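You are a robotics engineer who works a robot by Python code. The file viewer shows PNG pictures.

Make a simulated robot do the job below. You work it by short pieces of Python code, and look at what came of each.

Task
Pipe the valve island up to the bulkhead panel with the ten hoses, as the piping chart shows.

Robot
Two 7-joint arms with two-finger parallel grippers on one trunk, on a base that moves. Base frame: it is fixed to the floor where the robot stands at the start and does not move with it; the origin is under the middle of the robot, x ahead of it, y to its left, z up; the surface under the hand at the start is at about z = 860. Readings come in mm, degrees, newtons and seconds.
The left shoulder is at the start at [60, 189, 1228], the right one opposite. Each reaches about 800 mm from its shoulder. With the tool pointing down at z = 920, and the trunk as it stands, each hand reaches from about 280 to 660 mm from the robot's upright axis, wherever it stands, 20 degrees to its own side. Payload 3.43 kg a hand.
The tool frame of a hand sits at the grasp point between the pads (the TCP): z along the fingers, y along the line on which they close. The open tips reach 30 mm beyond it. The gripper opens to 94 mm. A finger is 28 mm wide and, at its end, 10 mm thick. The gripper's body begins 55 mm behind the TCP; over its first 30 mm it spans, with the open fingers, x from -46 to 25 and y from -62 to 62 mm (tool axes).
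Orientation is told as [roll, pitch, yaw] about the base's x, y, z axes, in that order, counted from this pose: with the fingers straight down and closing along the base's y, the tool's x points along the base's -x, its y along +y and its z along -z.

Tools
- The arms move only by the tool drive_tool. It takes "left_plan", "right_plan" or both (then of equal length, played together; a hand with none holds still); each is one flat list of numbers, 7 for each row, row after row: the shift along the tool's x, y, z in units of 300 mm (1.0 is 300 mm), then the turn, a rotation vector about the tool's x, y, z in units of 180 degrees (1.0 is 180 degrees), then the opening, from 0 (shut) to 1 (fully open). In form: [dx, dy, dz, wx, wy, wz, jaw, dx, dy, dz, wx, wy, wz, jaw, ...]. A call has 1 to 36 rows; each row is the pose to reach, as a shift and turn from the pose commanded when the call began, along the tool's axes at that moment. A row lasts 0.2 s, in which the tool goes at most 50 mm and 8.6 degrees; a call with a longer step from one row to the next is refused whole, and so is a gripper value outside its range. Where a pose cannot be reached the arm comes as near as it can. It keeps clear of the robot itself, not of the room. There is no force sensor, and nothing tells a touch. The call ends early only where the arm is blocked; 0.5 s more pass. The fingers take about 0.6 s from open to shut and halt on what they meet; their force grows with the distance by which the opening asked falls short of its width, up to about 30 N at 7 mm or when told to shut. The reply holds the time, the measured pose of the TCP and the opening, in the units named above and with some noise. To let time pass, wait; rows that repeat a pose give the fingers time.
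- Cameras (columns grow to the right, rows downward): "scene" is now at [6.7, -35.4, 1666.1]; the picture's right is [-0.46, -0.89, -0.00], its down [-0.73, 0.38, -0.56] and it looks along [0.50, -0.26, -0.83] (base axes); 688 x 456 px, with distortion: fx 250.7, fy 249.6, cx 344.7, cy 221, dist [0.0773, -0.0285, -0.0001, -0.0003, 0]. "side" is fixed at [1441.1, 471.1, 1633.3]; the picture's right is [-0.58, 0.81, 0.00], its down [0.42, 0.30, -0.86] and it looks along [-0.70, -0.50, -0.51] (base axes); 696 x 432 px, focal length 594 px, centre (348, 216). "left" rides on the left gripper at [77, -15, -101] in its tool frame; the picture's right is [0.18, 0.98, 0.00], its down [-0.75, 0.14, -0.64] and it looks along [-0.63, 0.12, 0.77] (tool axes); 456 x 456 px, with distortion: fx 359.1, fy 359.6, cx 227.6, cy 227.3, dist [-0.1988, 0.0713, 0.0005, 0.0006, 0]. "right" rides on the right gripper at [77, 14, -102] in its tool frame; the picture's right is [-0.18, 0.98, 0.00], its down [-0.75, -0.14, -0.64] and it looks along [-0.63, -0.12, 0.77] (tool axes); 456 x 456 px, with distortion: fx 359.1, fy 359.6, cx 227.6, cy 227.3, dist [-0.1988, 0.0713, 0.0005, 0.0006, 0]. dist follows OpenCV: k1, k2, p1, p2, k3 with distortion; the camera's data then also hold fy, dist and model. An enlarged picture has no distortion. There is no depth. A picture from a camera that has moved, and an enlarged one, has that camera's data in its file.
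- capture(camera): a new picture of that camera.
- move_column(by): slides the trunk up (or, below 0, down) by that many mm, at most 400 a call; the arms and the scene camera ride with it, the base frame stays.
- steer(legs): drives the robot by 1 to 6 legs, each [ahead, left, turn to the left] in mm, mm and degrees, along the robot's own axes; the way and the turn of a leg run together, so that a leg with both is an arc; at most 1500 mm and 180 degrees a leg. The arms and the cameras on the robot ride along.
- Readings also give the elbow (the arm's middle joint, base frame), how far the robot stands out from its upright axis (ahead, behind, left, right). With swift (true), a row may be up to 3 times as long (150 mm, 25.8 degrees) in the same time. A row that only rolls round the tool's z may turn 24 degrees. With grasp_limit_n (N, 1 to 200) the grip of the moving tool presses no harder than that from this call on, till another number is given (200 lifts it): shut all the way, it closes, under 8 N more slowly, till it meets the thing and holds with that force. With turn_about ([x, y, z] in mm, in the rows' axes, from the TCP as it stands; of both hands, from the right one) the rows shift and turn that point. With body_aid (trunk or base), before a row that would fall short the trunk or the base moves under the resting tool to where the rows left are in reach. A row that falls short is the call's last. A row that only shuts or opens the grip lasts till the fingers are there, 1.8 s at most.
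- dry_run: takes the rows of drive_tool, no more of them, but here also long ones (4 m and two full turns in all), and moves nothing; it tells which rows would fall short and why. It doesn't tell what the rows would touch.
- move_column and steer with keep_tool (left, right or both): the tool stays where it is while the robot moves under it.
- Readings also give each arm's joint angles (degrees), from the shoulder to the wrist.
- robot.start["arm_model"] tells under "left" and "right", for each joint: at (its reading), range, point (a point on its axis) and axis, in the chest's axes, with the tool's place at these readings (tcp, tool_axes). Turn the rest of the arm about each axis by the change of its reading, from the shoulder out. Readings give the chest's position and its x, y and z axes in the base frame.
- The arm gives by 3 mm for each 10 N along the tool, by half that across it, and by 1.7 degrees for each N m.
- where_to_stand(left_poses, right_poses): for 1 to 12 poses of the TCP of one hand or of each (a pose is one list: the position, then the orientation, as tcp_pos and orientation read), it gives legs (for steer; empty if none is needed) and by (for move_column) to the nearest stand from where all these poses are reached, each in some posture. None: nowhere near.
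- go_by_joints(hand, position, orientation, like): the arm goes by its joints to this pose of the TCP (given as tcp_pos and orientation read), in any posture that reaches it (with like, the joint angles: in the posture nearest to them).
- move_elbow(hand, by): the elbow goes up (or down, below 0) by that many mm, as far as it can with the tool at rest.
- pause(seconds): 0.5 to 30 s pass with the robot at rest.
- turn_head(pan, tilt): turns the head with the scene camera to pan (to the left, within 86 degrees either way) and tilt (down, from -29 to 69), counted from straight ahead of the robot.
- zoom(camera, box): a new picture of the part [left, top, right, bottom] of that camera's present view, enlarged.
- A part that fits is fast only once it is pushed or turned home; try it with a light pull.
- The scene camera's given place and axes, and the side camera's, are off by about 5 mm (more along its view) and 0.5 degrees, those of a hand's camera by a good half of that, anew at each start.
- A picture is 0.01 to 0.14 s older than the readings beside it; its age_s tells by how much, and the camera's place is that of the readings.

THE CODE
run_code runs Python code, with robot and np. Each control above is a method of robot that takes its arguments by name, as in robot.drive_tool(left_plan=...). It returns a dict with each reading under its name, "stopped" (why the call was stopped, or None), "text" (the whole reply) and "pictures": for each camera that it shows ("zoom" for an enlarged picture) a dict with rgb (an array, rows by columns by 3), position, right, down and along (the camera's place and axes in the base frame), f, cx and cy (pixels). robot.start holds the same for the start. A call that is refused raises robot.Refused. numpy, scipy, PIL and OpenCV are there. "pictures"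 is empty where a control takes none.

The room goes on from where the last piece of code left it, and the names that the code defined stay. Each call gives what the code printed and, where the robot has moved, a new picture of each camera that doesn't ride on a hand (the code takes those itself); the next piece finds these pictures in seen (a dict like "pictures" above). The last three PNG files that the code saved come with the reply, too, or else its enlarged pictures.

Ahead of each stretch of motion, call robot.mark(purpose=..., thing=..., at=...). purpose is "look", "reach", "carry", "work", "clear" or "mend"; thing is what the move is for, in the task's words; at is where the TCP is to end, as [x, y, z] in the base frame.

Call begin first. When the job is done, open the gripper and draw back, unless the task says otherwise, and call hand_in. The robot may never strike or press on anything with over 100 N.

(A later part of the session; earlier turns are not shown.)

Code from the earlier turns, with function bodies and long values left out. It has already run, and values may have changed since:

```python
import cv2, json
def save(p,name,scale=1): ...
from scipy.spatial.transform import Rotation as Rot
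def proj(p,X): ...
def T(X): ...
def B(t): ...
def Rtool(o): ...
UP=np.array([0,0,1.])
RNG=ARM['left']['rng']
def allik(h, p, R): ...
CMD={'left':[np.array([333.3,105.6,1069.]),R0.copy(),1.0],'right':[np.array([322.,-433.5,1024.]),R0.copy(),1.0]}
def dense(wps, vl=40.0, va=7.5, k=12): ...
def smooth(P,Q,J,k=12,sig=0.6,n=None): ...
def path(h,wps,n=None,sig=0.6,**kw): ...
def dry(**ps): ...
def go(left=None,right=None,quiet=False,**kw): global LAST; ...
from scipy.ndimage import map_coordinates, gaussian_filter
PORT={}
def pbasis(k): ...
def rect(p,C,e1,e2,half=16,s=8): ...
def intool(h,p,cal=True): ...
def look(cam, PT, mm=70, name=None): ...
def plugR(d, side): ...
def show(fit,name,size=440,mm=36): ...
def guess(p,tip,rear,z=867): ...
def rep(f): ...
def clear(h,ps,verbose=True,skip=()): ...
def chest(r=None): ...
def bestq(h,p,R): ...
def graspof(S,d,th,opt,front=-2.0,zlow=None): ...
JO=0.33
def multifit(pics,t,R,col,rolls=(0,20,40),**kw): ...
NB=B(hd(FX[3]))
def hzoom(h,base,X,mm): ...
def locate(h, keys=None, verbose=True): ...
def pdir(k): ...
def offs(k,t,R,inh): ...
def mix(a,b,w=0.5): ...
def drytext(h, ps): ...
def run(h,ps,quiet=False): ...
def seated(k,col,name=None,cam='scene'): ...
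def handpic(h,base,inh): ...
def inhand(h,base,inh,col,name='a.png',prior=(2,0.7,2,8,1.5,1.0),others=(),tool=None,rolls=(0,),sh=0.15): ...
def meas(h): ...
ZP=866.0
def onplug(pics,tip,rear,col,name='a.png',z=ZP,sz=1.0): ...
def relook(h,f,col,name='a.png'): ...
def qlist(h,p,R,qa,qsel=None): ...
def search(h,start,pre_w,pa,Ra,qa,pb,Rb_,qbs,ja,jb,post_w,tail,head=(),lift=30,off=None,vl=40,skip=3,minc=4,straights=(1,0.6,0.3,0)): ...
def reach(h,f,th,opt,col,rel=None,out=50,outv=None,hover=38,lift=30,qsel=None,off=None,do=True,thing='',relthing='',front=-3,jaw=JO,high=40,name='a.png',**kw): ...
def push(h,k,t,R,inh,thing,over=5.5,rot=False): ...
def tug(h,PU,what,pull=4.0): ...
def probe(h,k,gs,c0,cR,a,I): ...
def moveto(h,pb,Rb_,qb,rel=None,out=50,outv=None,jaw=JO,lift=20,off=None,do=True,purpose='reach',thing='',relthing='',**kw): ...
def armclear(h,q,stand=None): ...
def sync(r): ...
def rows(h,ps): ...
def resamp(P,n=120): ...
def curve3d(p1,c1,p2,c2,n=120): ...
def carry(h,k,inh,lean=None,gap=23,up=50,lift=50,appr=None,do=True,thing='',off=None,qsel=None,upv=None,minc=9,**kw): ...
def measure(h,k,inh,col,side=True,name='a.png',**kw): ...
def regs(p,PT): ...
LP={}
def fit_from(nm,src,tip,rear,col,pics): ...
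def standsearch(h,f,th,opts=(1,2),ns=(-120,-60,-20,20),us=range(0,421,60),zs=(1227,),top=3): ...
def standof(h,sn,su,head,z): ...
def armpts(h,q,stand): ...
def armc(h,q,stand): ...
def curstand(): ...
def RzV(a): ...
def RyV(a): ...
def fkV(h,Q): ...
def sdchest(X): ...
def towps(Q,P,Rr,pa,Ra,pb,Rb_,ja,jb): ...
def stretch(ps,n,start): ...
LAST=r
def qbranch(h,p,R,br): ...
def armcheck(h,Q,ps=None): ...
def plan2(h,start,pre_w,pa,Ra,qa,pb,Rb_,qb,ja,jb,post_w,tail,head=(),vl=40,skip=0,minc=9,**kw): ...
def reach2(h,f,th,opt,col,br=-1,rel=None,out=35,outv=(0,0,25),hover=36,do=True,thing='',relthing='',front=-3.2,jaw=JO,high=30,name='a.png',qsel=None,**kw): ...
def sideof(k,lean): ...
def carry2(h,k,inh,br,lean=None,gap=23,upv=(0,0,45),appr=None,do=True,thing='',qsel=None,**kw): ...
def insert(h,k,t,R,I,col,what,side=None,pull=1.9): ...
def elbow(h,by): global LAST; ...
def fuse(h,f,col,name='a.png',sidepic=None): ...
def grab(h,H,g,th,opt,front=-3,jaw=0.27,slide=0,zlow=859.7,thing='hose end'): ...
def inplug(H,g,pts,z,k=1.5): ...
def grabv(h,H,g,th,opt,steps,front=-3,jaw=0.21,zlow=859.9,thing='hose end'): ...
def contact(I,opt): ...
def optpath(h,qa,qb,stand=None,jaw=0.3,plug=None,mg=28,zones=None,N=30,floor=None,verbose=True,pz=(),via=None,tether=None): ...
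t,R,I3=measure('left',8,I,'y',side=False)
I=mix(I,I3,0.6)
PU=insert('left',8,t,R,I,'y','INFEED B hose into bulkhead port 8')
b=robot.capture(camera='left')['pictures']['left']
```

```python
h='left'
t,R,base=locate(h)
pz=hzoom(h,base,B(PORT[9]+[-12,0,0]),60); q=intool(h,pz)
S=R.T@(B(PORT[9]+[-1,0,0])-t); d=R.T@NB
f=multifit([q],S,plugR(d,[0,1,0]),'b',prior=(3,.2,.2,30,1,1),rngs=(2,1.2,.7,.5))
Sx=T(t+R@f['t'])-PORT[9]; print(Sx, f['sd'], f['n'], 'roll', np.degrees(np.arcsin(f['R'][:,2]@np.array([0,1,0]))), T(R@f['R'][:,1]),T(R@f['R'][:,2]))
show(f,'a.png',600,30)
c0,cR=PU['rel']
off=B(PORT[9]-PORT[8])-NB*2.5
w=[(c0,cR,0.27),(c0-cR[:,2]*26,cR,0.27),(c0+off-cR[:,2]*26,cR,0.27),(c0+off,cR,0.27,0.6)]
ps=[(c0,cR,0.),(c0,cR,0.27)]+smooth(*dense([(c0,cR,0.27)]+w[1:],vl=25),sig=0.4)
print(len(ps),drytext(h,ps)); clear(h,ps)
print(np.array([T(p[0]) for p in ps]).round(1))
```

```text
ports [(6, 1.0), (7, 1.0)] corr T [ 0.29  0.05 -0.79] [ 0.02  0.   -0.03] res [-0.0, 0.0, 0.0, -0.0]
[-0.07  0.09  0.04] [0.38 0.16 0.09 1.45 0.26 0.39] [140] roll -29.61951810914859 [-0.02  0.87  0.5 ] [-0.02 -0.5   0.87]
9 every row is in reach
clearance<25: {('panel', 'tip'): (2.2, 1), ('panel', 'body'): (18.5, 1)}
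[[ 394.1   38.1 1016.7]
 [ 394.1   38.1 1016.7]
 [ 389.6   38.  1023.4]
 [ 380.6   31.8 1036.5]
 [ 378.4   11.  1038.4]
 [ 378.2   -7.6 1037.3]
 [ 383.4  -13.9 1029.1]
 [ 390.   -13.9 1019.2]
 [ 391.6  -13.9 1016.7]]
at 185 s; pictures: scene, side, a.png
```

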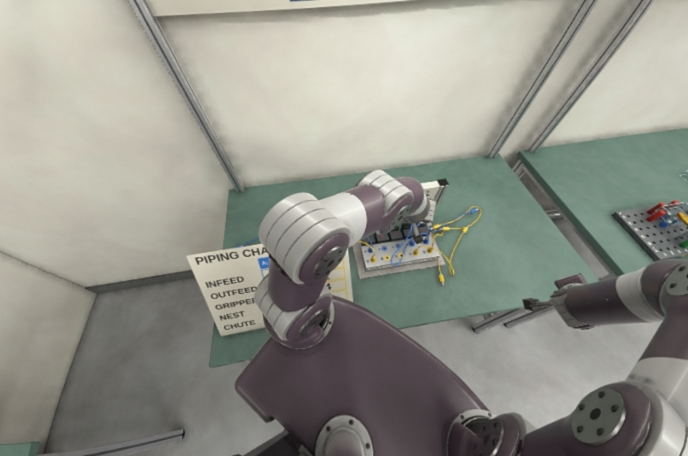

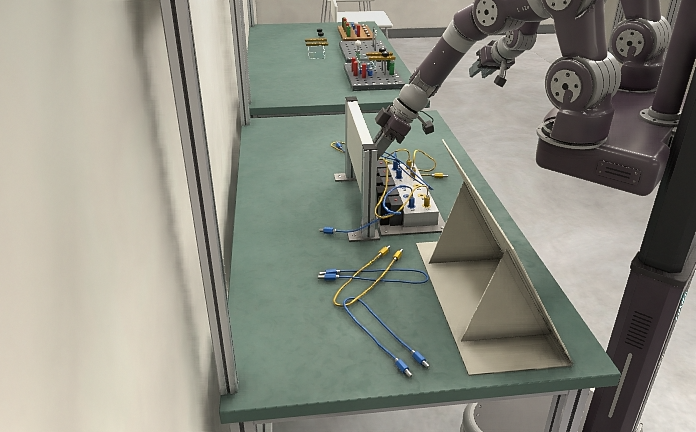

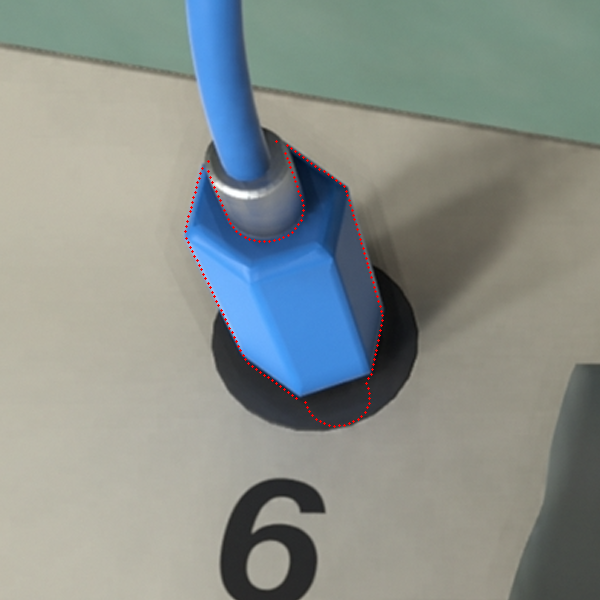

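```python
def ringgap(h,k,col,name='a.png',tool=None):
    # stand-out of a seated plug, measured against the outer edge of its own ring, from a hand camera (or 'scene'/'side')
    a=pdir(k)
    if h in ('left','right'):
        base=robot.capture(camera=h)['pictures'][h]; p=hzoom(h,base,B(PORT[k])-a*10,60)
    else: p=look(h,PORT[k],60)
    e1,e2=pbasis(k); s=8; half=18; im=rect(p,PORT[k],e1,e2,half,s).astype(np.float32)
    if isinstance(k,str): f=(im[...,2]-im[...,0]) if k[0]=='A' else ((im[...,0]+im[...,1])/2-im[...,2])
    else: f=-im.max(2)
    f=gaussian_filter(f,1.2); gy,gx=np.gradient(f); th=np.linspace(0,2*np.pi,120,endpoint=False); cs,sn=np.cos(th),np.sin(th); c0=half*s
    samp=lambda A,x,y: map_coordinates(A,[c0+y*s,c0+x*s],order=1,mode='nearest')
    g=np.arange(-5,5.01,0.2); X,Y=np.meshgrid(g,g); x=X[...,None]+10.5*cs; y=Y[...,None]+10.5*sn
    sc=np.clip(-(samp(gx,x,y)*cs+samp(gy,x,y)*sn),-2,6).mean(-1); i=np.unravel_index(np.argmax(sc),sc.shape); c=np.array([X[i],Y[i]])
    for it in range(2):
        d=np.arange(-0.8,0.81,0.04); x=c[0]+(10.5+d[:,None])*cs; y=c[1]+(10.5+d[:,None])*sn
        G=-(samp(gx,x,y)*cs+samp(gy,x,y)*sn); m=G.max(0); am=G.argmax(0); Wt=np.clip(G-0.6*m,0,None); dd=(Wt*d[:,None]).sum(0)/(Wt.sum(0)+1e-9)
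        ok=(m>0.35*np.percentile(m,80))&(am>1)&(am<len(d)-2); A=np.c_[cs,sn,np.ones(120)][ok]; b=dd[ok]; A=np.vstack([A,[0,0,3]]); b=np.r_[b,0]; w=np.ones(len(b))
        for _ in range(10): xx=np.linalg.lstsq(A*w[:,None],b*w,rcond=None)[0]; e=A@xx-b; w=1/np.sqrt(1+(e/0.1)**2)
        c=c+xx[:2]
    C=B(PORT[k]+c[0]*e1+c[1]*e2)
    f=multifit([p],C-a*0.7,plugR(a,B([0,1,0])),col,prior=(3,.08,.08,30,.4,.4),rngs=(2,1.2,.7,.5))
    gap=-(f['t']-C)@a; print(k,'ring off',c.round(2),'dr %.2f'%xx[2],'inl',int((np.abs(e)<0.25).sum()),'GAP %.2f'%gap,'sd %.2f'%f['sd'][0],f['n'])
    if name:
        q=dict(p); q['rgb']=p['rgb'].copy()
        for t_ in th[::3]:
            uv=proj(p,C+B(10.5*(np.cos(t_)*e1+np.sin(t_)*e2)))[0]; cv2.circle(q['rgb'],(int(round(uv[0])),int(round(uv[1]))),0,(0,255,0),-1)
        f2=dict(f); f2['pics']=[q]; show(f2,name,560,28)
    return gap
ringgap('left',9,'b')
```

```text
9 ring off [-1.02 -0.42] dr -0.08 inl 85 GAP 0.88 sd 0.26 [132]
at 185 s; pictures: a.png
```

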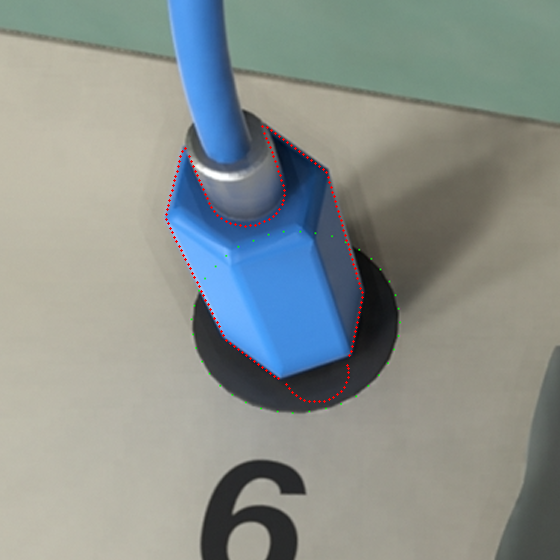

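```python
h='left'; c0,cR=PU['rel']
off=B(PORT[9]-PORT[8])-NB*2.3
robot.mark(purpose='clear',thing='INFEED B hose at bulkhead port 8',at=(c0-cR[:,2]*28).tolist())
go(quiet=True,left=[(c0,cR,0.),(c0,cR,0.27)])
w=[(c0-cR[:,2]*30,cR,0.27),(c0+off-cR[:,2]*30,cR,0.27),(c0+off-cR[:,2]*12,cR,0.27,0.7),(c0+off,cR,0.27,0.6)]
ps=path(h,w,vl=20,sig=0.35)
print(np.array([T(p[0]) for p in ps]).round(1).tolist())
robot.mark(purpose='mend',thing='CHUTE A hose plug standing proud in bulkhead port 9',at=(c0+off).tolist())
run(h,ps)
b=robot.capture(camera='left')['pictures']['left']; save(b,'b.png',2)
ringgap('left',8,'y')
```

```text
[[389.3, 38.1, 1023.9], [380.0, 36.7, 1037.8], [376.8, 22.9, 1041.7], [375.9, 2.8, 1041.7], [377.1, -12.6, 1038.9], [383.7, -13.9, 1028.9], [389.8, -13.9, 1019.7], [391.8, -13.9, 1016.7]]
left T [ 392.79  -14.28 1016.  ] err(T) [ 0.99 -0.36 -0.73] rot [ 0.15 -0.    0.22] w 25.7 q [-16.4, 30.2, 68.5, 39.4, -53.8, 37.3, 103.7] t 188.0
8 ring off [-1.27  0.88] dr -0.11 inl 74 GAP -0.70 sd 0.22 [138]
at 188 s; pictures: scene, side, b.png, a.png
```

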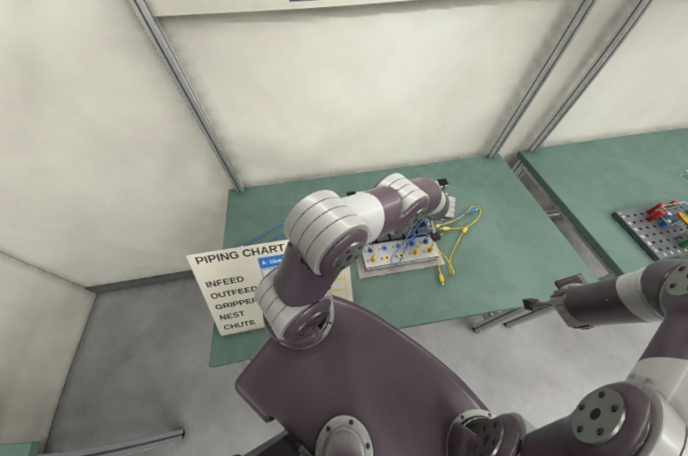

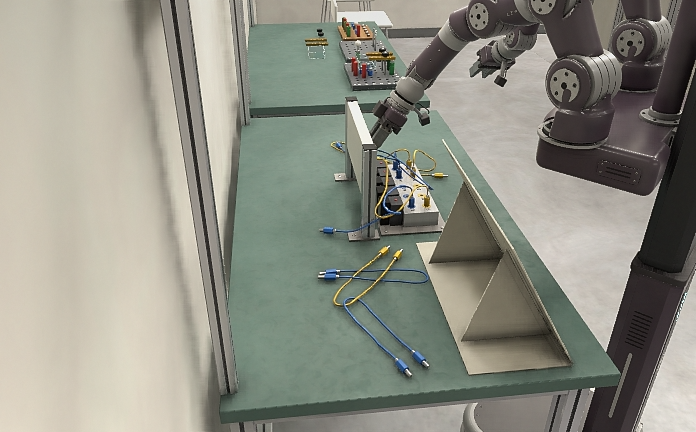

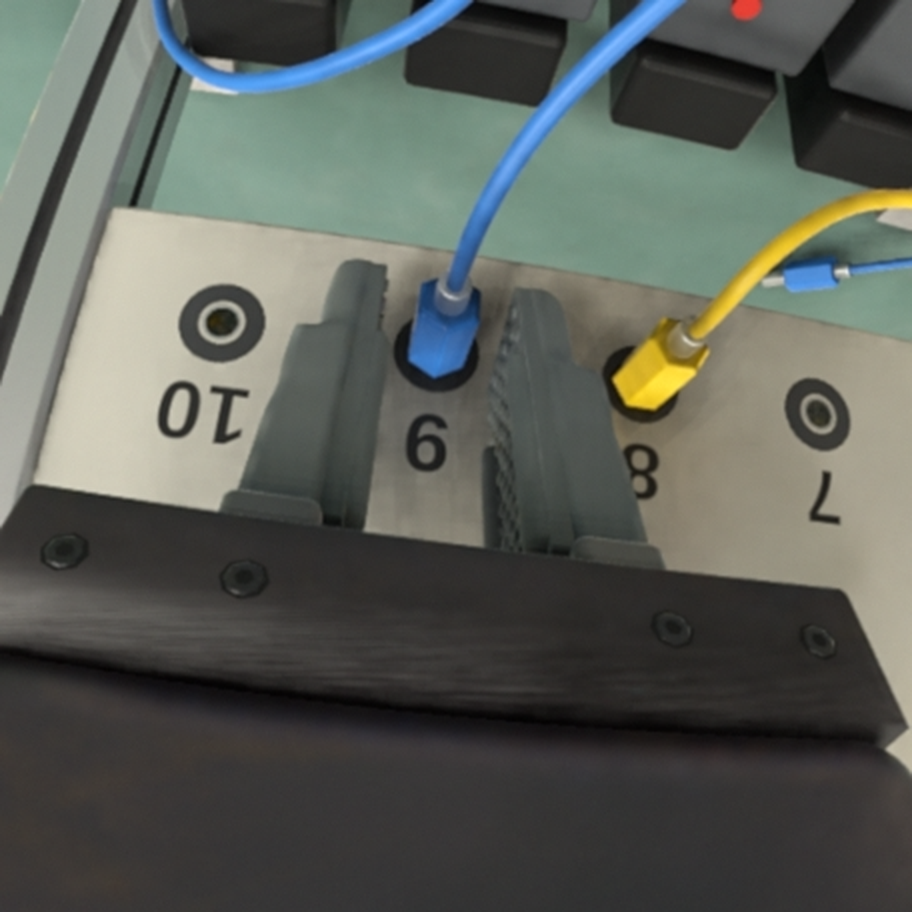

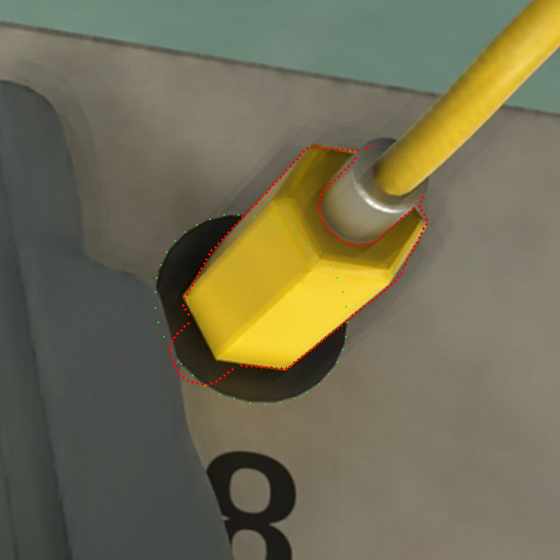

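```python
h='left'; c,cR,_=CMD[h]; a=NB
robot.mark(purpose='mend',thing='press CHUTE A hose plug home in bulkhead port 9',at=(c+a*1.5).tolist())
go(left=[(c,cR,0.)])
t0,R0,base=locate(h); I9=inhand(h,base,(R0.T@(B(PORT[9])-a*1-t0),R0.T@plugR(a,B([0,1,0]))),'b',rolls=(0,30)); contact(I9,2); e0=meas(h)-CMD[h][0]
go(left=[(c+a*3.5,cR,0.),(c+a*7.3,cR,0.)])
print('lag',-(meas(h)-CMD[h][0]-e0)@a)
t1,R1,base=locate(h); I9b=inhand(h,base,I9,'b'); contact(I9b,2)
print('moved in',((t1+R1@I9[0])-(t0+R0@I9[0]))@a, ((t1+R1@I9b[0])-(t0+R0@I9[0]))@a)
PU=dict(c0=c+a*1.3,cR=cR,a=a,e0=e0,k=9,t=t1,R=R1,I=I9)
PU=tug(h,PU,'CHUTE A hose in bulkhead port 9',1.6)
```

```text
left T [ 392.64  -14.14 1016.1 ] err(T) [ 0.84 -0.23 -0.63] rot [ 0.15 -0.1   0.02] w 11.8 q [-16.5, 30.2, 68.5, 39.5, -53.7, 37.4, 103.6] t 188.5
ports [(7, 1.0), (10, 1.0)] corr T [-0.6  -0.79  0.69] [ 0.08 -0.   -0.04] res [0.0, 0.0, -0.0, -0.0]
in hand [-11.95   0.03  40.7 ] theta 31.8 yaw 0.2 tip [-23.85   0.08  48.08] sd [1.23 0.27 0.66 3.71 0.88 0.51] [35] rms 0.59 []
axis above low corner 4.4, low corner at -27.4, contact to -20.3, front corner -4.2
left T [ 395.49  -14.6  1017.6 ] err(T) [-3.61 -0.69  0.87] rot [ 14.57 -31.2  -46.13] w 11.8 q [-15.8, 31.1, 67.4, 39.5, -52.6, 37.2, 102.1] t 189.2
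lag 4.452136363236124
ports [(7, 1.0), (10, 1.0)] corr T [-7.05 31.08 -3.6 ] [-13.6   11.69   0.14] res [0.1, -0.2, -0.0, 0.2]
in hand [-12.45  -0.09  41.45] theta 31.3 yaw -0.5 tip [-24.41  -0.21  48.73] sd [1.16 0.25 0.65 3.74 0.75 0.45] [40] rms 0.58 []
axis above low corner 3.8, low corner at -28.3, contact to -22.0, front corner -4.9
moved in -4.2536843357691 -3.5081974773234625
pull: moved out 0.12 lag 2.7
at 190 s; pictures: scene, side, a.png
```

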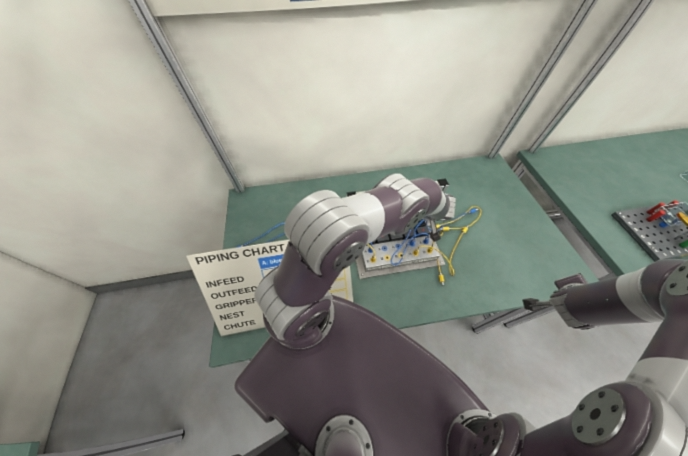

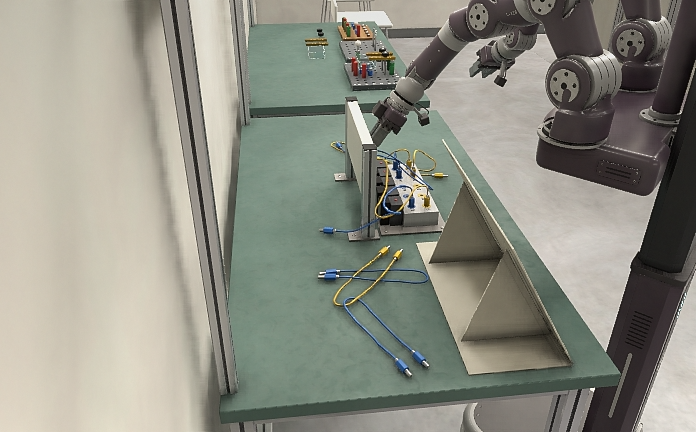

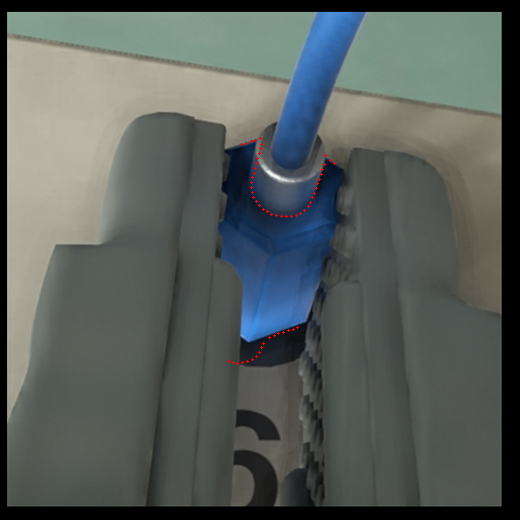

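```python
print(LAST['text'][:1500])
Rm=Rtool(LAST['left_orientation']); print(np.degrees(Rot.from_matrix(Rm@CMD['left'][1].T).as_rotvec()))
t,R,base=locate('left'); I9c=inhand('left',base,I9,'b'); offs(9,t,R,I9c); offs(9,t0,R0,I9)
```

```text
clock: 190.0
left_tcp_pos: [257.7, -299.8, 1017.1]
left_orientation: [0.8, -33.8, -47.9]
left_width: 11.8
left_joint angles: [-16.5, 30.5, 68.5, 39.2, -54.0, 37.6, 103.9]
left_elbow: [245.9, -18.1, 1367.6]
right_tcp_pos: [-195.9, -216.0, 1106.0]
right_orientation: [12.9, -49.1, -139.0]
right_width: 29.8
right_joint angles: [8.0, 18.7, 39.8, 107.8, 27.8, -37.9, 2.7]
right_elbow: [-96.2, 17.8, 1493.7]
left joints allow a turn about the tool's z of: [300.0, -80.0]
trunk travel left (down, up): [-860.0, 130.0]
robot x, y, heading: [133.2, 268.9, -92.1]
stands out: [593.0, 254.0, 270.0, 347.0]
chest position: [131.4, 265.9, 1288.6]
chest axes: [[-0.0384, -0.9993, -0.0017], [0.9993, -0.0384, -0.0001], [0.0, -0.0017, 1.0]]
head pan, tilt: [35.0, 56.0]
[-13.43 -32.37 -46.13]
ports [(7, 1.0), (10, 1.0)] corr T [-6.64 31.49 -3.57] [-13.51  11.64   0.13] res [0.1, -0.2, -0.0, 0.2]
in hand [-12.34  -0.07  41.27] theta 31.4 yaw -0.4 tip [-24.29  -0.17  48.57] sd [1.14 0.25 0.65 3.76 0.8  0.44] [38] rms 0.51 []
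tip - port (T) [8.24 9.04 4.77] gap of shoulder 4.63 tilt [ -4.96 -20.73  10.74]
tip - port (T) [13.26 -0.73  0.85] gap of shoulder 0.84 tilt [-0.03 -0.26  1.94]
at 190 s; pictures: a.png
```

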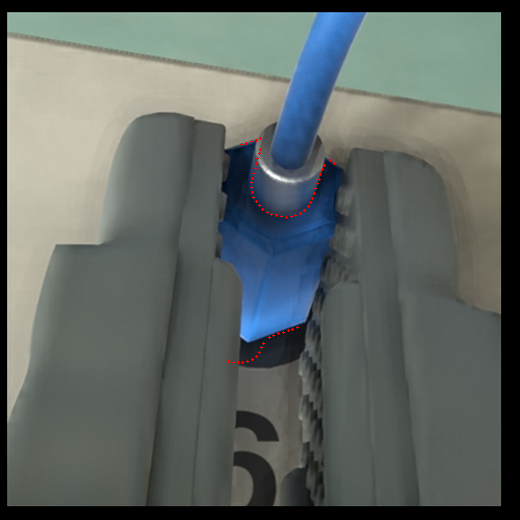

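```python
R9=R0.copy(); R0=np.diag([-1.,1,-1])
Rm=Rtool(LAST['left_orientation']); print(np.degrees(Rot.from_matrix(Rm@CMD['left'][1].T).as_rotvec()))
import types,dis
def gn(code):
    s={i.argval for i in dis.get_instructions(code) if i.opname in('LOAD_GLOBAL',)}
    for c_ in code.co_consts:
        if isinstance(c_,types.CodeType): s|=gn(c_)
    return s
names=set()
for k_,v_ in list(globals().items()):
    if isinstance(v_,types.FunctionType) and v_.__globals__ is globals(): names|=gn(v_.__code__)
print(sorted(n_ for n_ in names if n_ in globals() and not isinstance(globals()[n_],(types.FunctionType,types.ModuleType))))
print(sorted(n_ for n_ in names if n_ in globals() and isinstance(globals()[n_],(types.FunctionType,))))
t,R,base=locate('left'); I9c=inhand('left',base,I9,'b'); offs(9,t,R,I9c); offs(9,t0,R9,I9)
```

```text
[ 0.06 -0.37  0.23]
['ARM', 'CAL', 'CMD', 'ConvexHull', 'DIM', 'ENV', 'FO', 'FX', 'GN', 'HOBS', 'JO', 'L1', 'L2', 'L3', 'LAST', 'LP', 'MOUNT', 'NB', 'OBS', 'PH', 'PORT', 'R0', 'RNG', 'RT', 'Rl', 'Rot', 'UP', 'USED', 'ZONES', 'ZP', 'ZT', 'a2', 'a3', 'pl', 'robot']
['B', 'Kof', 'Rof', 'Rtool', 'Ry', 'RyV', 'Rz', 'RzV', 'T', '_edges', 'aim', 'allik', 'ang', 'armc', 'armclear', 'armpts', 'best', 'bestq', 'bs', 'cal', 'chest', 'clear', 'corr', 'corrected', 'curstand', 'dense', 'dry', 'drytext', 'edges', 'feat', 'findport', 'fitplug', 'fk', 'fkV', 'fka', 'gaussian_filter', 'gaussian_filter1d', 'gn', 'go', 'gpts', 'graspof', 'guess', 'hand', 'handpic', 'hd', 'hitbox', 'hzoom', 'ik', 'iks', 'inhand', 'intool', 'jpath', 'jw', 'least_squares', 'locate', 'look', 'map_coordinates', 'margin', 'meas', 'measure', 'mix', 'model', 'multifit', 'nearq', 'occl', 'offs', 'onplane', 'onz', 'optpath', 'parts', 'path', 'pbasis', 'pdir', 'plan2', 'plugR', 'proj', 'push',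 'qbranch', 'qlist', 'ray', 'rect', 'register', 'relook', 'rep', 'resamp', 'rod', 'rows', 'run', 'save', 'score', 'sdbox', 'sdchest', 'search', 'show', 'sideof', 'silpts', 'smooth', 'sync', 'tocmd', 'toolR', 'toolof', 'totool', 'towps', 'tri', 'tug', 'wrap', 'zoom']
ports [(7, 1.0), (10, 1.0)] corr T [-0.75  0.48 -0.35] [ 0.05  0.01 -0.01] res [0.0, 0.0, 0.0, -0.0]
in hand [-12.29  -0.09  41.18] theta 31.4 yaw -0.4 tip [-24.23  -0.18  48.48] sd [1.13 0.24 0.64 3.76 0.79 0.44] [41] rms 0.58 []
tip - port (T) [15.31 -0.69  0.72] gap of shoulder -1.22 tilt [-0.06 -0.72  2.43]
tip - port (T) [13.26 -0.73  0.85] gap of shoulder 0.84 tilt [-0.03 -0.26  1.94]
at 190 s; pictures: a.png
```

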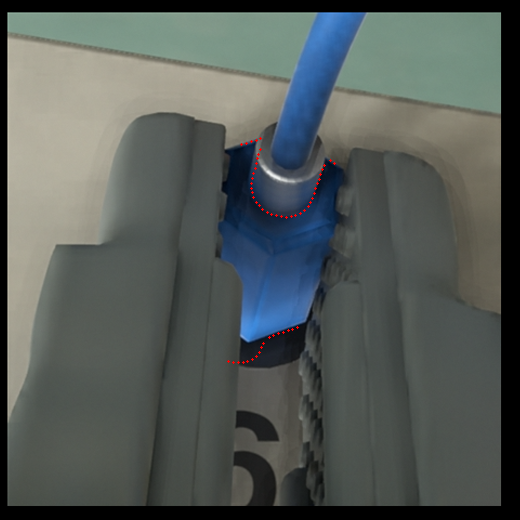

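```python
Dp=look('side',[470,450,866],330,'a.png'); save(Dp,'a.png',2)
Dq=look('side',[380,120,930],200); save(Dq,'b.png',2)
for k_,f_ in LP.items(): print(k_,end=' '); rep(f_)
```

```text
Be1 shoulder T [571.89 176.23 865.86] head -67.8 pitch -1.1 roll 28.3 sd [1.65 1.29 0.66 3.82 0.4  0.51] sh [[0.0, -0.0]] [148] rms 0.54
Be2 shoulder T [536.98 161.95 866.25] head -68.0 pitch -1.1 roll 28.8 sd [2.79 2.48 0.54 3.71 0.36 0.55] sh [[0.0, -0.0]] [144] rms 0.47
Bd1 shoulder T [570.15 356.   865.82] head -18.4 pitch -3.5 roll 29.5 sd [0.41 0.49 0.4  1.53 0.26 0.59] sh [[0.1, 0.0], [0.1, -0.1]] [181, 93] rms 0.51
Bd2 shoulder T [559.62 317.63 865.79] head -20.2 pitch -0.7 roll 43.9 sd [0.41 0.49 0.4  1.59 0.27 0.54] sh [[0.1, 0.1], [0.1, -0.1]] [182, 95] rms 0.60
Ye1 shoulder T [425.12 282.9  866.24] head -129.6 pitch -4.2 roll 28.1 sd [0.51 0.37 0.43 2.94 0.57 0.32] sh [[0.0, 0.0], [0.0, 0.0]] [146, 97] rms 0.74
Ye2 shoulder T [396.66 307.42 866.16] head -131.1 pitch -4.5 roll 24.7 sd [0.51 0.37 0.43 2.43 0.53 0.31] sh [[0.0, 0.0], [0.0, 0.0]] [148, 99] rms 0.73
Yd1 shoulder T [609.3  498.6  865.29] head 3.8 pitch -0.4 roll 17.8 sd [0.42 0.47 0.39 4.46 0.32 0.57] sh [[0.1, -0.2], [-0.0, -0.2]] [189, 85] rms 0.62
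Yd2 shoulder T [607.67 457.   865.07] head -2.6 pitch -4.7 roll 20.1 sd [0.43 0.49 0.38 3.39 0.33 0.62] sh [[0.2, 0.1], [0.1, -0.2]] [178, 86] rms 0.68
Bc1 shoulder T [439.76 641.76 866.02] head 111.3 pitch 1.4 roll -33.7 sd [0.82 0.7  0.69 3.59 0.56 0.62] sh [[0.0, 0.0]] [170] rms 0.69
Bc2 shoulder T [404.48 625.03 865.95] head 115.2 pitch 1.5 roll 23.1 sd [0.73 0.54 0.69 2.41 0.7  0.28] sh [[-0.0, -0.0]] [174] rms 0.51
A0free shoulder T [519.84 157.55 865.64] head -38.4 pitch -12.8 roll 50.3 sd [0.95 3.88 0.52 4.25 0.89 0.83] sh [[-0.0, 0.0]] [164] rms 0.67
at 190 s; pictures: a.png, b.png
```

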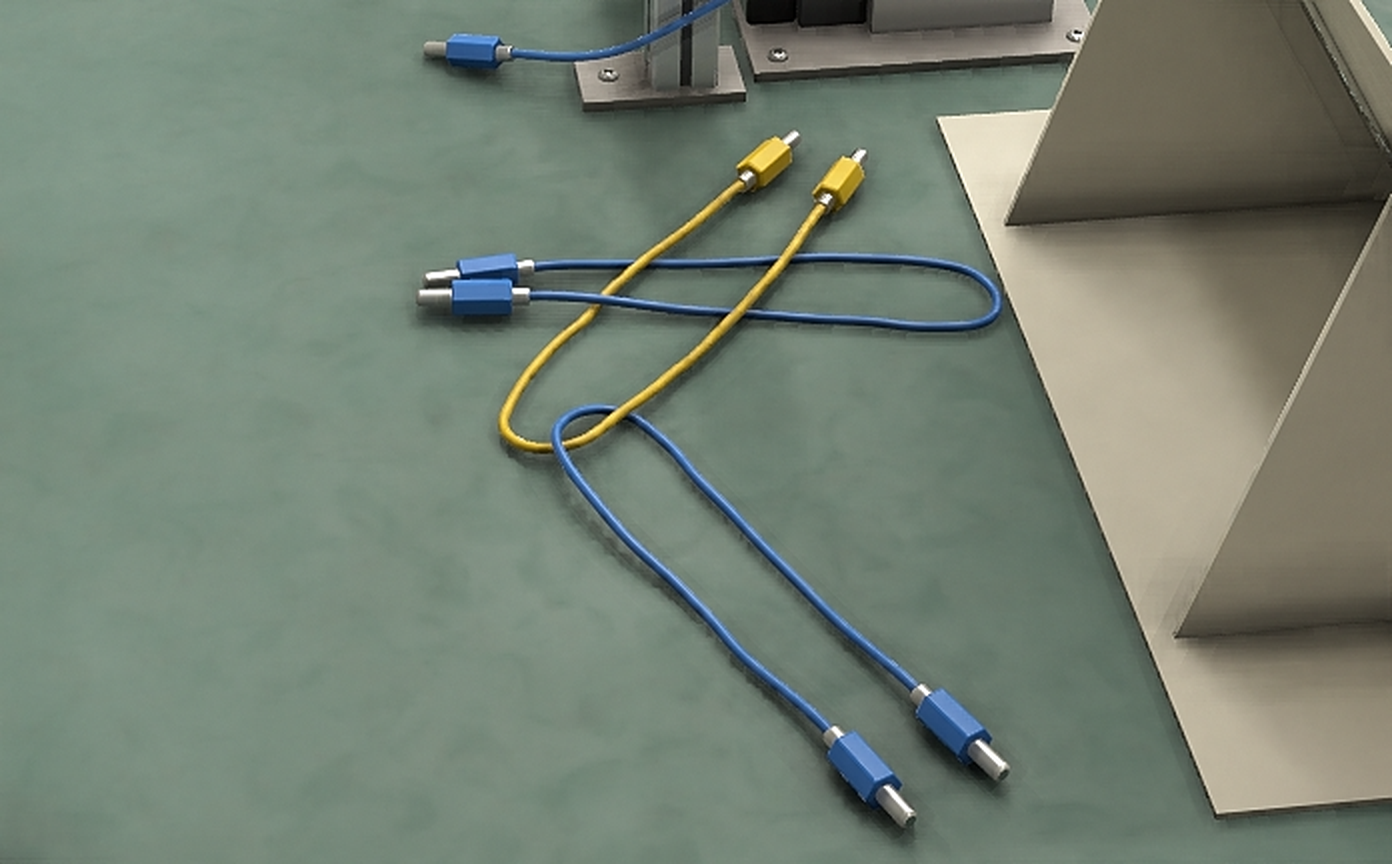

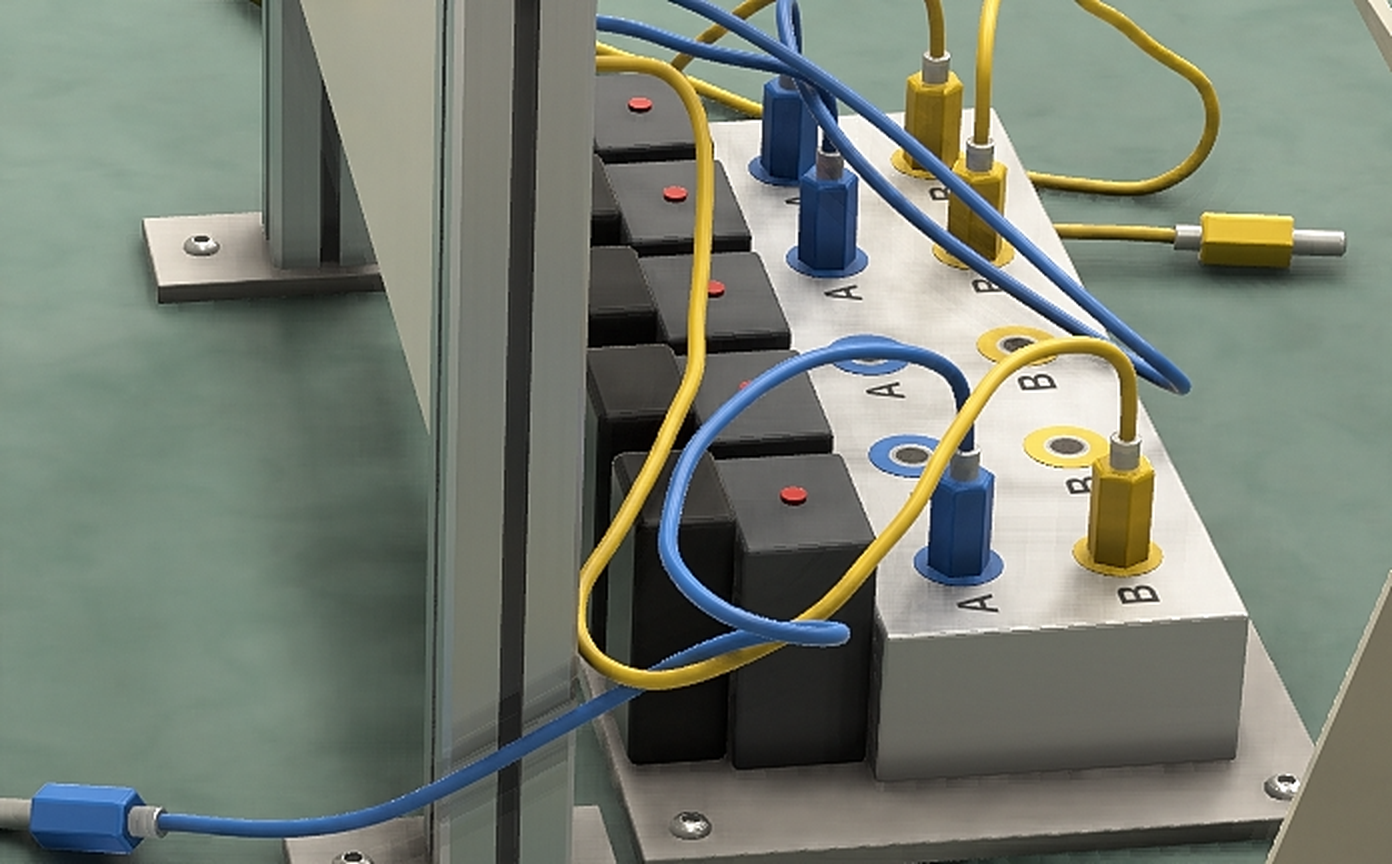

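```python
def refit(nm,tip,rear,col,src,sc=2.0):
    t_,R_=guess(src,np.array(tip)/sc,np.array(rear)/sc,z=ZP); p_=look('side',T(t_))
    f_=multifit([p_],t_,R_,col,prior=(5,5,0.7,30,3,15),rngs=(4,3,2,1.2,.7,.5)); print(nm,end=' '); rep(f_); LP[nm]=f_; return f_
refit('Bc1',(910,822),(828,730),'b',Dp); refit('Bc2',(1003,775),(915,688),'b',Dp)
refit('Ye1',(797,135),(742,186),'y',Dp); refit('Ye2',(864,152),(822,206),'y',Dp)
refit('Bd1',(417,297),(530,296),'b',Dp); refit('Bd2',(425,278),(534,266),'b',Dp); refit('A0free',(424,48),(512,53),'b',Dp)
print(curstand())
for nm in ('Bc1','Bc2','Ye1','Ye2','Bd1','A0free'):
    f_=LP[nm]
    for th in (45,30,15):
      for opt in (1,2):
        gp,gR=graspof(f_['t'],f_['R'][:,0],th,opt,front=-3.2); b_=bestq('left',gp,gR); cl=clear('left',[(gp+UP*z,gR,JO) for z in (3,40,80)],False)
        print(nm,th,opt,[(x[0],armc('left',x[1],curstand()) if x[0]>0 else None) for x in b_],{k_:v[0] for k_,v in cl.items() if k_!=('table','tip')})
```

```text
Bc1 shoulder T [438.29 641.17 865.97] head 112.5 pitch 1.0 roll -3.9 sd [0.55 0.42 0.69 1.34 0.69 0.48] sh [[-0.0, -0.0]] [172] rms 0.65
Bc2 shoulder T [403.29 624.5  865.94] head 114.2 pitch 1.5 roll -0.1 sd [0.54 0.48 0.69 1.23 0.65 0.48] sh [[-0.0, -0.0]] [175] rms 0.57
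Ye1 shoulder T [406.17 264.53 866.07] head -131.0 pitch -1.0 roll -28.6 sd [0.91 0.5  0.68 4.35 0.43 0.48] sh [[0.0, 0.0]] [151] rms 0.66
Ye2 shoulder T [378.59 282.58 865.98] head -122.9 pitch -1.0 roll 12.8 sd [0.96 0.37 0.68 2.69 0.51 0.34] sh [[0.0, -0.0]] [144] rms 0.58
Bd1 shoulder T [556.38 353.58 867.16] head -8.8 pitch -2.6 roll 62.2 sd [0.23 4.35 0.25 8.45 0.9  3.25] sh [[-0.0, -0.0]] [178] rms 0.82
Bd2 shoulder T [552.02 334.54 862.9 ] head 7.6 pitch 1.8 roll 55.9 sd [0.49 4.13 0.26 4.58 0.59 2.64] sh [[-0.0, -0.0]] [142] rms 0.57
A0free shoulder T [539.18 164.85 865.86] head -34.3 pitch -12.9 roll 6.1 sd [0.38 2.61 0.58 4.52 1.03 0.87] sh [[-0.0, -0.0]] [168] rms 0.65
(np.float64(-105.82018359135155), np.float64(277.07554699881524), np.float64(1288.6), np.float64(-45.00061638600923))
Bc1 45 1 [(2, 65), (30, 30)] {('table', 'body'): 24.5}
Bc1 45 2 [(2, 65), (42, 43)] {('table', 'body'): 24.5}
Bc1 30 1 [(17, 63), (35, 55)] {}
Bc1 30 2 [(17, 63), (35, 55)] {}
Bc1 15 1 [(27, 54), (19, 62)] {}
Bc1 15 2 [(27, 54), (19, 62)] {}
Bc2 45 1 [(5, 63), (25, 22)] {('table', 'body'): 24.5}
Bc2 45 2 [(5, 63), (45, 51)] {('table', 'body'): 24.5}
Bc2 30 1 [(21, 63), (33, 32)] {}
Bc2 30 2 [(20, 57), (42, 51)] {}
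Bc2 15 1 [(32, 44), (29, 46)] {}
Bc2 15 2 [(32, 44), (29, 46)] {}
Ye1 45 1 [(-8, None), (15, 36)] {('table', 'body'): 24.5}
Ye1 45 2 [(-8, None), (18, 67)] {('table', 'body'): 24.5}
Ye1 30 1 [(13, 82), (14, 60)] {}
Ye1 30 2 [(11, 75), (17, 75)] {}
Ye1 15 1 [(31, 60), (15, 60)] {('panel', 'cam'): 8.6}
Ye1 15 2 [(24, 52), (18, 60)] {}
Ye2 45 1 [(0, None), (16, 10)] {('table', 'body'): 24.5}
Ye2 45 2 [(0, None), (23, 61)] {('table', 'body'): 24.5}
Ye2 30 1 [(19, 70), (16, 32)] {('chart', 'body'): 24.3}
Ye2 30 2 [(12, 44), (26, 62)] {('chart', 'body'): 24.3}
Ye2 15 1 [(36, 53), (18, 43)] {('chart', 'body'): 12.6}
Ye2 15 2 [(24, 32), (32, 56)] {('chart', 'body'): 12.6}
Bd1 45 1 [(0, None), (0, None)] {('table', 'body'): 24.5, ('chart', 'wrist'): 19.1}
Bd1 45 2 [(0, None), (51, 17)] {('table', 'body'): 24.5, ('chart', 'wrist'): 19.1}
Bd1 30 1 [(15, 22), (15, 22)] {}
Bd1 30 2 [(15, 22), (49, 47)] {}
Bd1 15 1 [(34, 74), (30, 78)] {}
Bd1 15 2 [(48, 67), (30, 78)] {}
A0free 45 1 [(10, -15), (6, -16)] {('table', 'body'): 24.5, ('coils', 'body'): 21.2, ('panel', 'body'): -10.7, ('panel', 'cam'): 17.4, ('panel', 'wrist'): -22.1}
A0free 45 2 [(6, -16), (51, 13)] {('table', 'body'): 24.5, ('coils', 'body'): 21.2, ('panel', 'body'): -10.7, ('panel', 'wrist'): -22.1}
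A0free 30 1 [(29, -24), (24, -24)] {('panel', 'body'): -14.4, ('panel', 'wrist'): -29.3}
A0free 30 2 [(24, -24), (51, -24)] {('panel', 'body'): -14.4, ('panel', 'cam'): 12.9, ('panel', 'wrist'): -29.3}
A0free 15 1 [(28, -29), (15, -33)] {('panel', 'body'): -10.9, ('panel', 'wrist'): -29.5}
A0free 15 2 [(43, -41), (15, -33)] {('panel', 'body'): -10.9, ('panel', 'cam'): -7.1, ('panel', 'wrist'): -29.5}
at 190 s; pictures: 809_zoom.png, 811_zoom.png, 813_zoom.png
```

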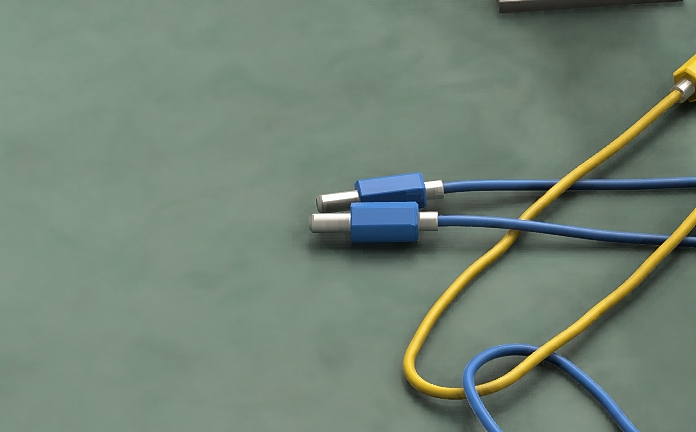

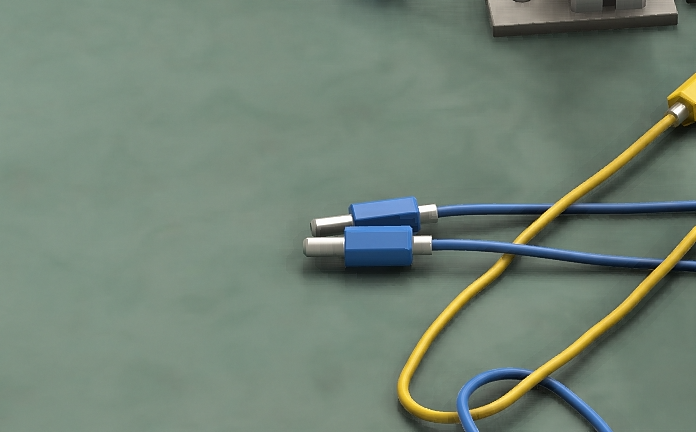

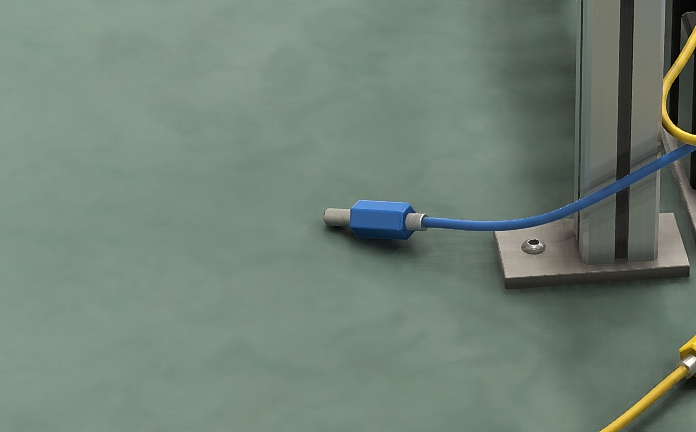

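```python
reach2('left',LP['Bc1'],45,2,'b',br=-1,rel=PU['rel'],out=40,outv=(0,0,25),do=False)
print()
reach2('left',LP['Bc1'],45,2,'b',br=-1,rel=PU['rel'],out=40,outv=(0,0,25),do=False,via=[(0.4,(375,240,1160),(0.1,0.1,0.05))])
```

```text
cost 544 {} limits 14.0
 qa [-19.  18.  71.  45. -49.  41. 100.] qb [ 59.  59.  34.  58. 121. -55. -34.] 25 {('panel', 'tip'): (24.2, 6), ('chart', 'body'): (24.7, 9)} 
  every row is in reach
[[389.0, -14.0, 1027.0], [368.0, 26.0, 1096.0], [373.0, 130.0, 1135.0], [394.0, 249.0, 1135.0], [414.0, 353.0, 1090.0], [424.0, 436.0, 1036.0], [438.0, 513.0, 993.0], [451.0, 594.0, 962.0], [451.0, 610.0, 927.0]]

  cost 549 {} limits 14.0
 qa [-19.  18.  71.  45. -49.  41. 100.] qb [ 59.  59.  34.  58. 121. -55. -34.] 25 {('chart', 'body'): (24.7, 8)} 
  every row is in reach
[[389.0, -14.0, 1027.0], [367.0, 29.0, 1089.0], [367.0, 136.0, 1123.0], [383.0, 247.0, 1136.0], [405.0, 349.0, 1108.0], [421.0, 436.0, 1058.0], [438.0, 514.0, 1010.0], [452.0, 594.0, 965.0], [451.0, 610.0, 927.0]]
at 190 s; pictures: scene, side
```

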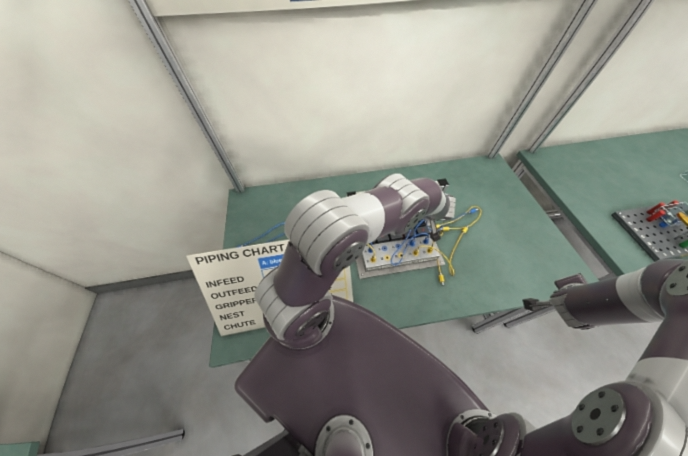

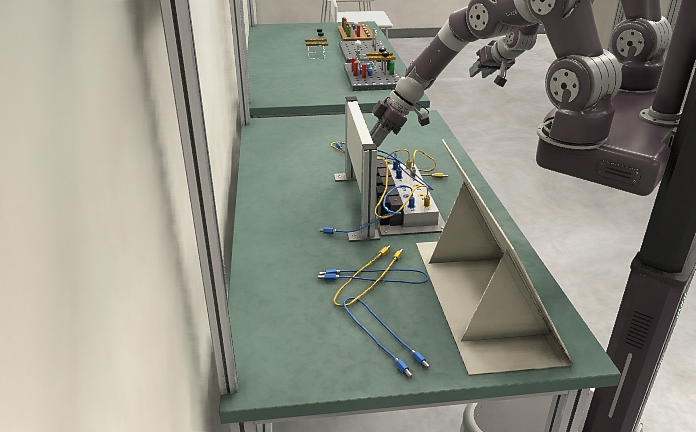

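```python
print(RNG.tolist())
def elbscan(h,p,R,br,stand=None):
    c_,Rc_=chest(); S_,mg=allik(h,Rc_.T@(p-c_),Rc_.T@R); out={}
    for q_,m_ in zip(S_.reshape(-1,7),mg.ravel()):
        if m_>0 and np.sign(q_[5])==br: out.setdefault(int(round(q_[2]/15)*15),[]).append((armc(h,q_,curstand()),round(m_)))
    print({k_:min(v) for k_,v in sorted(out.items())})
gp,gR=graspof(LP['Bc1']['t'],LP['Bc1']['R'][:,0],45,2,front=-3.2)
for z in (100,36,0): elbscan('left',gp+UP*z,gR,-1)
```

```text
[[-129.0, 129.0], [-18.0, 155.0], [-26.0, 95.0], [2.0, 147.0], [-164.0, 164.0], [-115.0, 55.0], [-172.0, 172.0]]
{0: (100, 11), 15: (95, 28), 30: (86, 41), 45: (78, 39), 60: (65, 30), 75: (47, 3)}
{0: (78, 15), 15: (72, 29), 30: (60, 43), 45: (48, 37), 60: (21, 10), 75: (16, 5)}
{0: (65, 16), 15: (58, 29), 30: (44, 43), 45: (24, 25), 60: (0, 4)}
at 190 s; pictures: none, as the robot has not moved
```

```python
res=reach2('left',LP['Bc1'],45,2,'b',br=-1,rel=PU['rel'],out=40,outv=(0,0,25),via=[(0.4,(375,240,1160),(0.1,0.1,0.05))],thing='blue hose end for OUTFEED A',relthing='CHUTE A hose at bulkhead port 9')
H,g=res
H,g=fuse('left',g,'b','b.png')
```

```text
cost 549 {} limits 14.0
 qa [-19.  18.  71.  45. -49.  41. 100.] qb [ 59.  59.  34.  58. 121. -55. -34.] 25 {('chart', 'body'): (24.7, 8)} 
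  every row is in reach
[[389.0, -14.0, 1027.0], [367.0, 29.0, 1089.0], [367.0, 136.0, 1123.0], [383.0, 247.0, 1136.0], [405.0, 349.0, 1108.0], [421.0, 436.0, 1058.0], [438.0, 514.0, 1010.0], [452.0, 594.0, 965.0], [451.0, 610.0, 927.0]]
left T [452.39 611.43 927.2 ] err(T) [ 1.08  1.7  -0.2 ] rot [0.25 0.18 0.16] w 30.9 q [58.5, 62.8, 37.3, 51.8, -58.5, 55.3, 145.7] t 196.8
arm clearance 60
shoulder T [436.51 640.54 865.34] head 113.4 pitch -0.4 roll 2.2 sd [0.87 0.08 0.43 1.77 0.36 0.21] sh [[-0.0, 0.0]] [147] rms 0.61
shoulder T [436.63 640.21 865.5 ] head 113.4 pitch -0.5 roll 58.3 sd [0.56 0.16 0.22 1.08 0.27 0.22] sh [[-0.0, -0.0], [1.4, -0.5]] [144, 171] rms 0.73
at 197 s; pictures: scene, side, a.png, b.png
```

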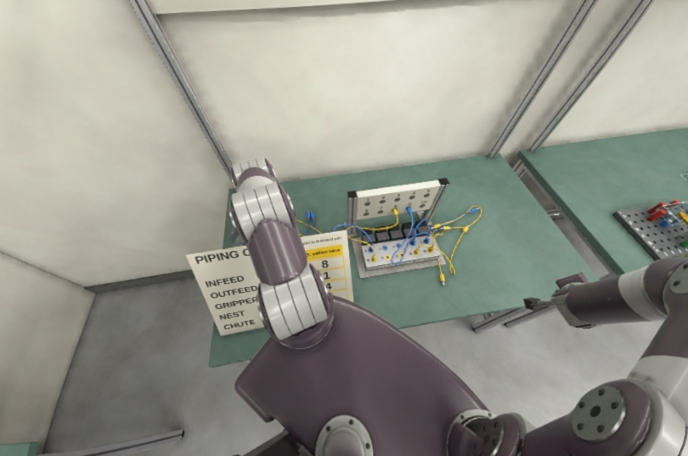

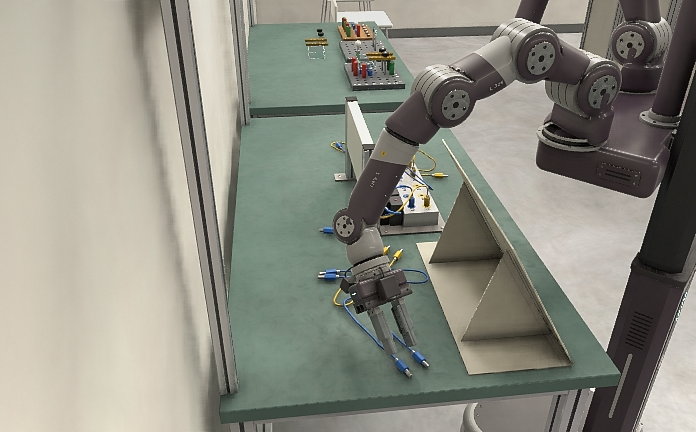

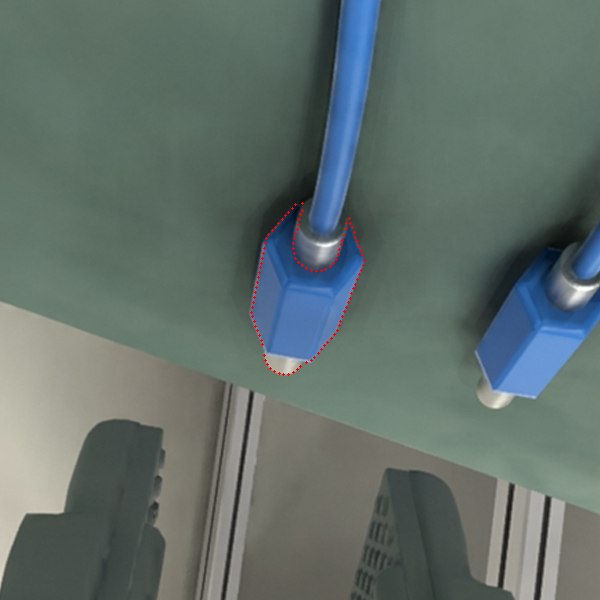

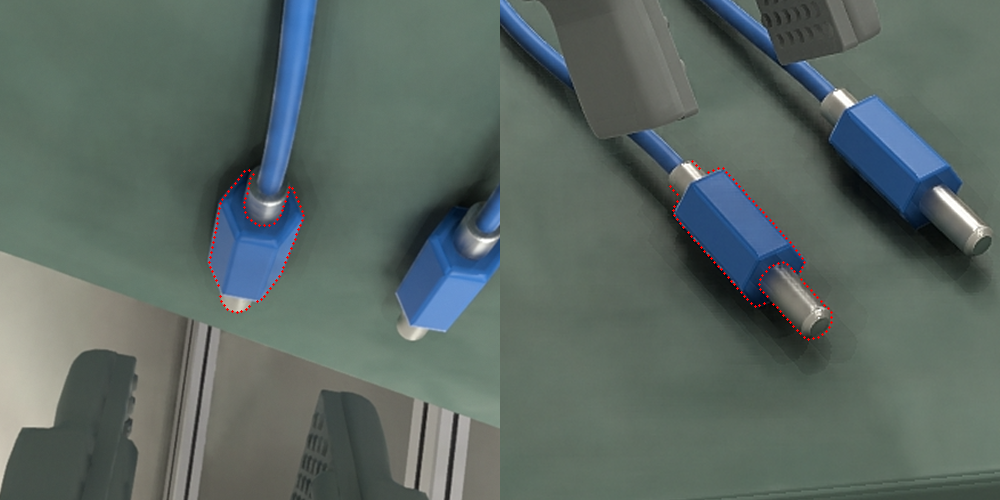

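```python
for k_,c_ in ((8,'y'),(9,'b')): seated(k_,c_)
gp,gR=graspof(g['t'],g['R'][:,0],45,2,front=-3.2)
for z in (36,18,0): elbscan('left',gp+UP*z,gR,1)
print(bestq('left',gp,gR))
print(dry(left=[(gp+UP*17,gR,.27),(gp,gR,.27)])['text'])
```

```text
8 gap -0.56 sd 0.38 8 [92]
9 gap -0.12 sd 0.36 8 [91]
{0: (79, 3), 15: (73, 2), 30: (67, 1)}
{15: (63, 2), 30: (59, 1)}
{15: (58, 2), 30: (51, 1)}
[(2, [58, 81, 9, 68, -62, 52, 152]), (41, [58, 70, 36, 45, 122, -55, -34])]
every row is in reach
at 197 s; pictures: scene, side, 828_zoom.png, 830_zoom.png
```

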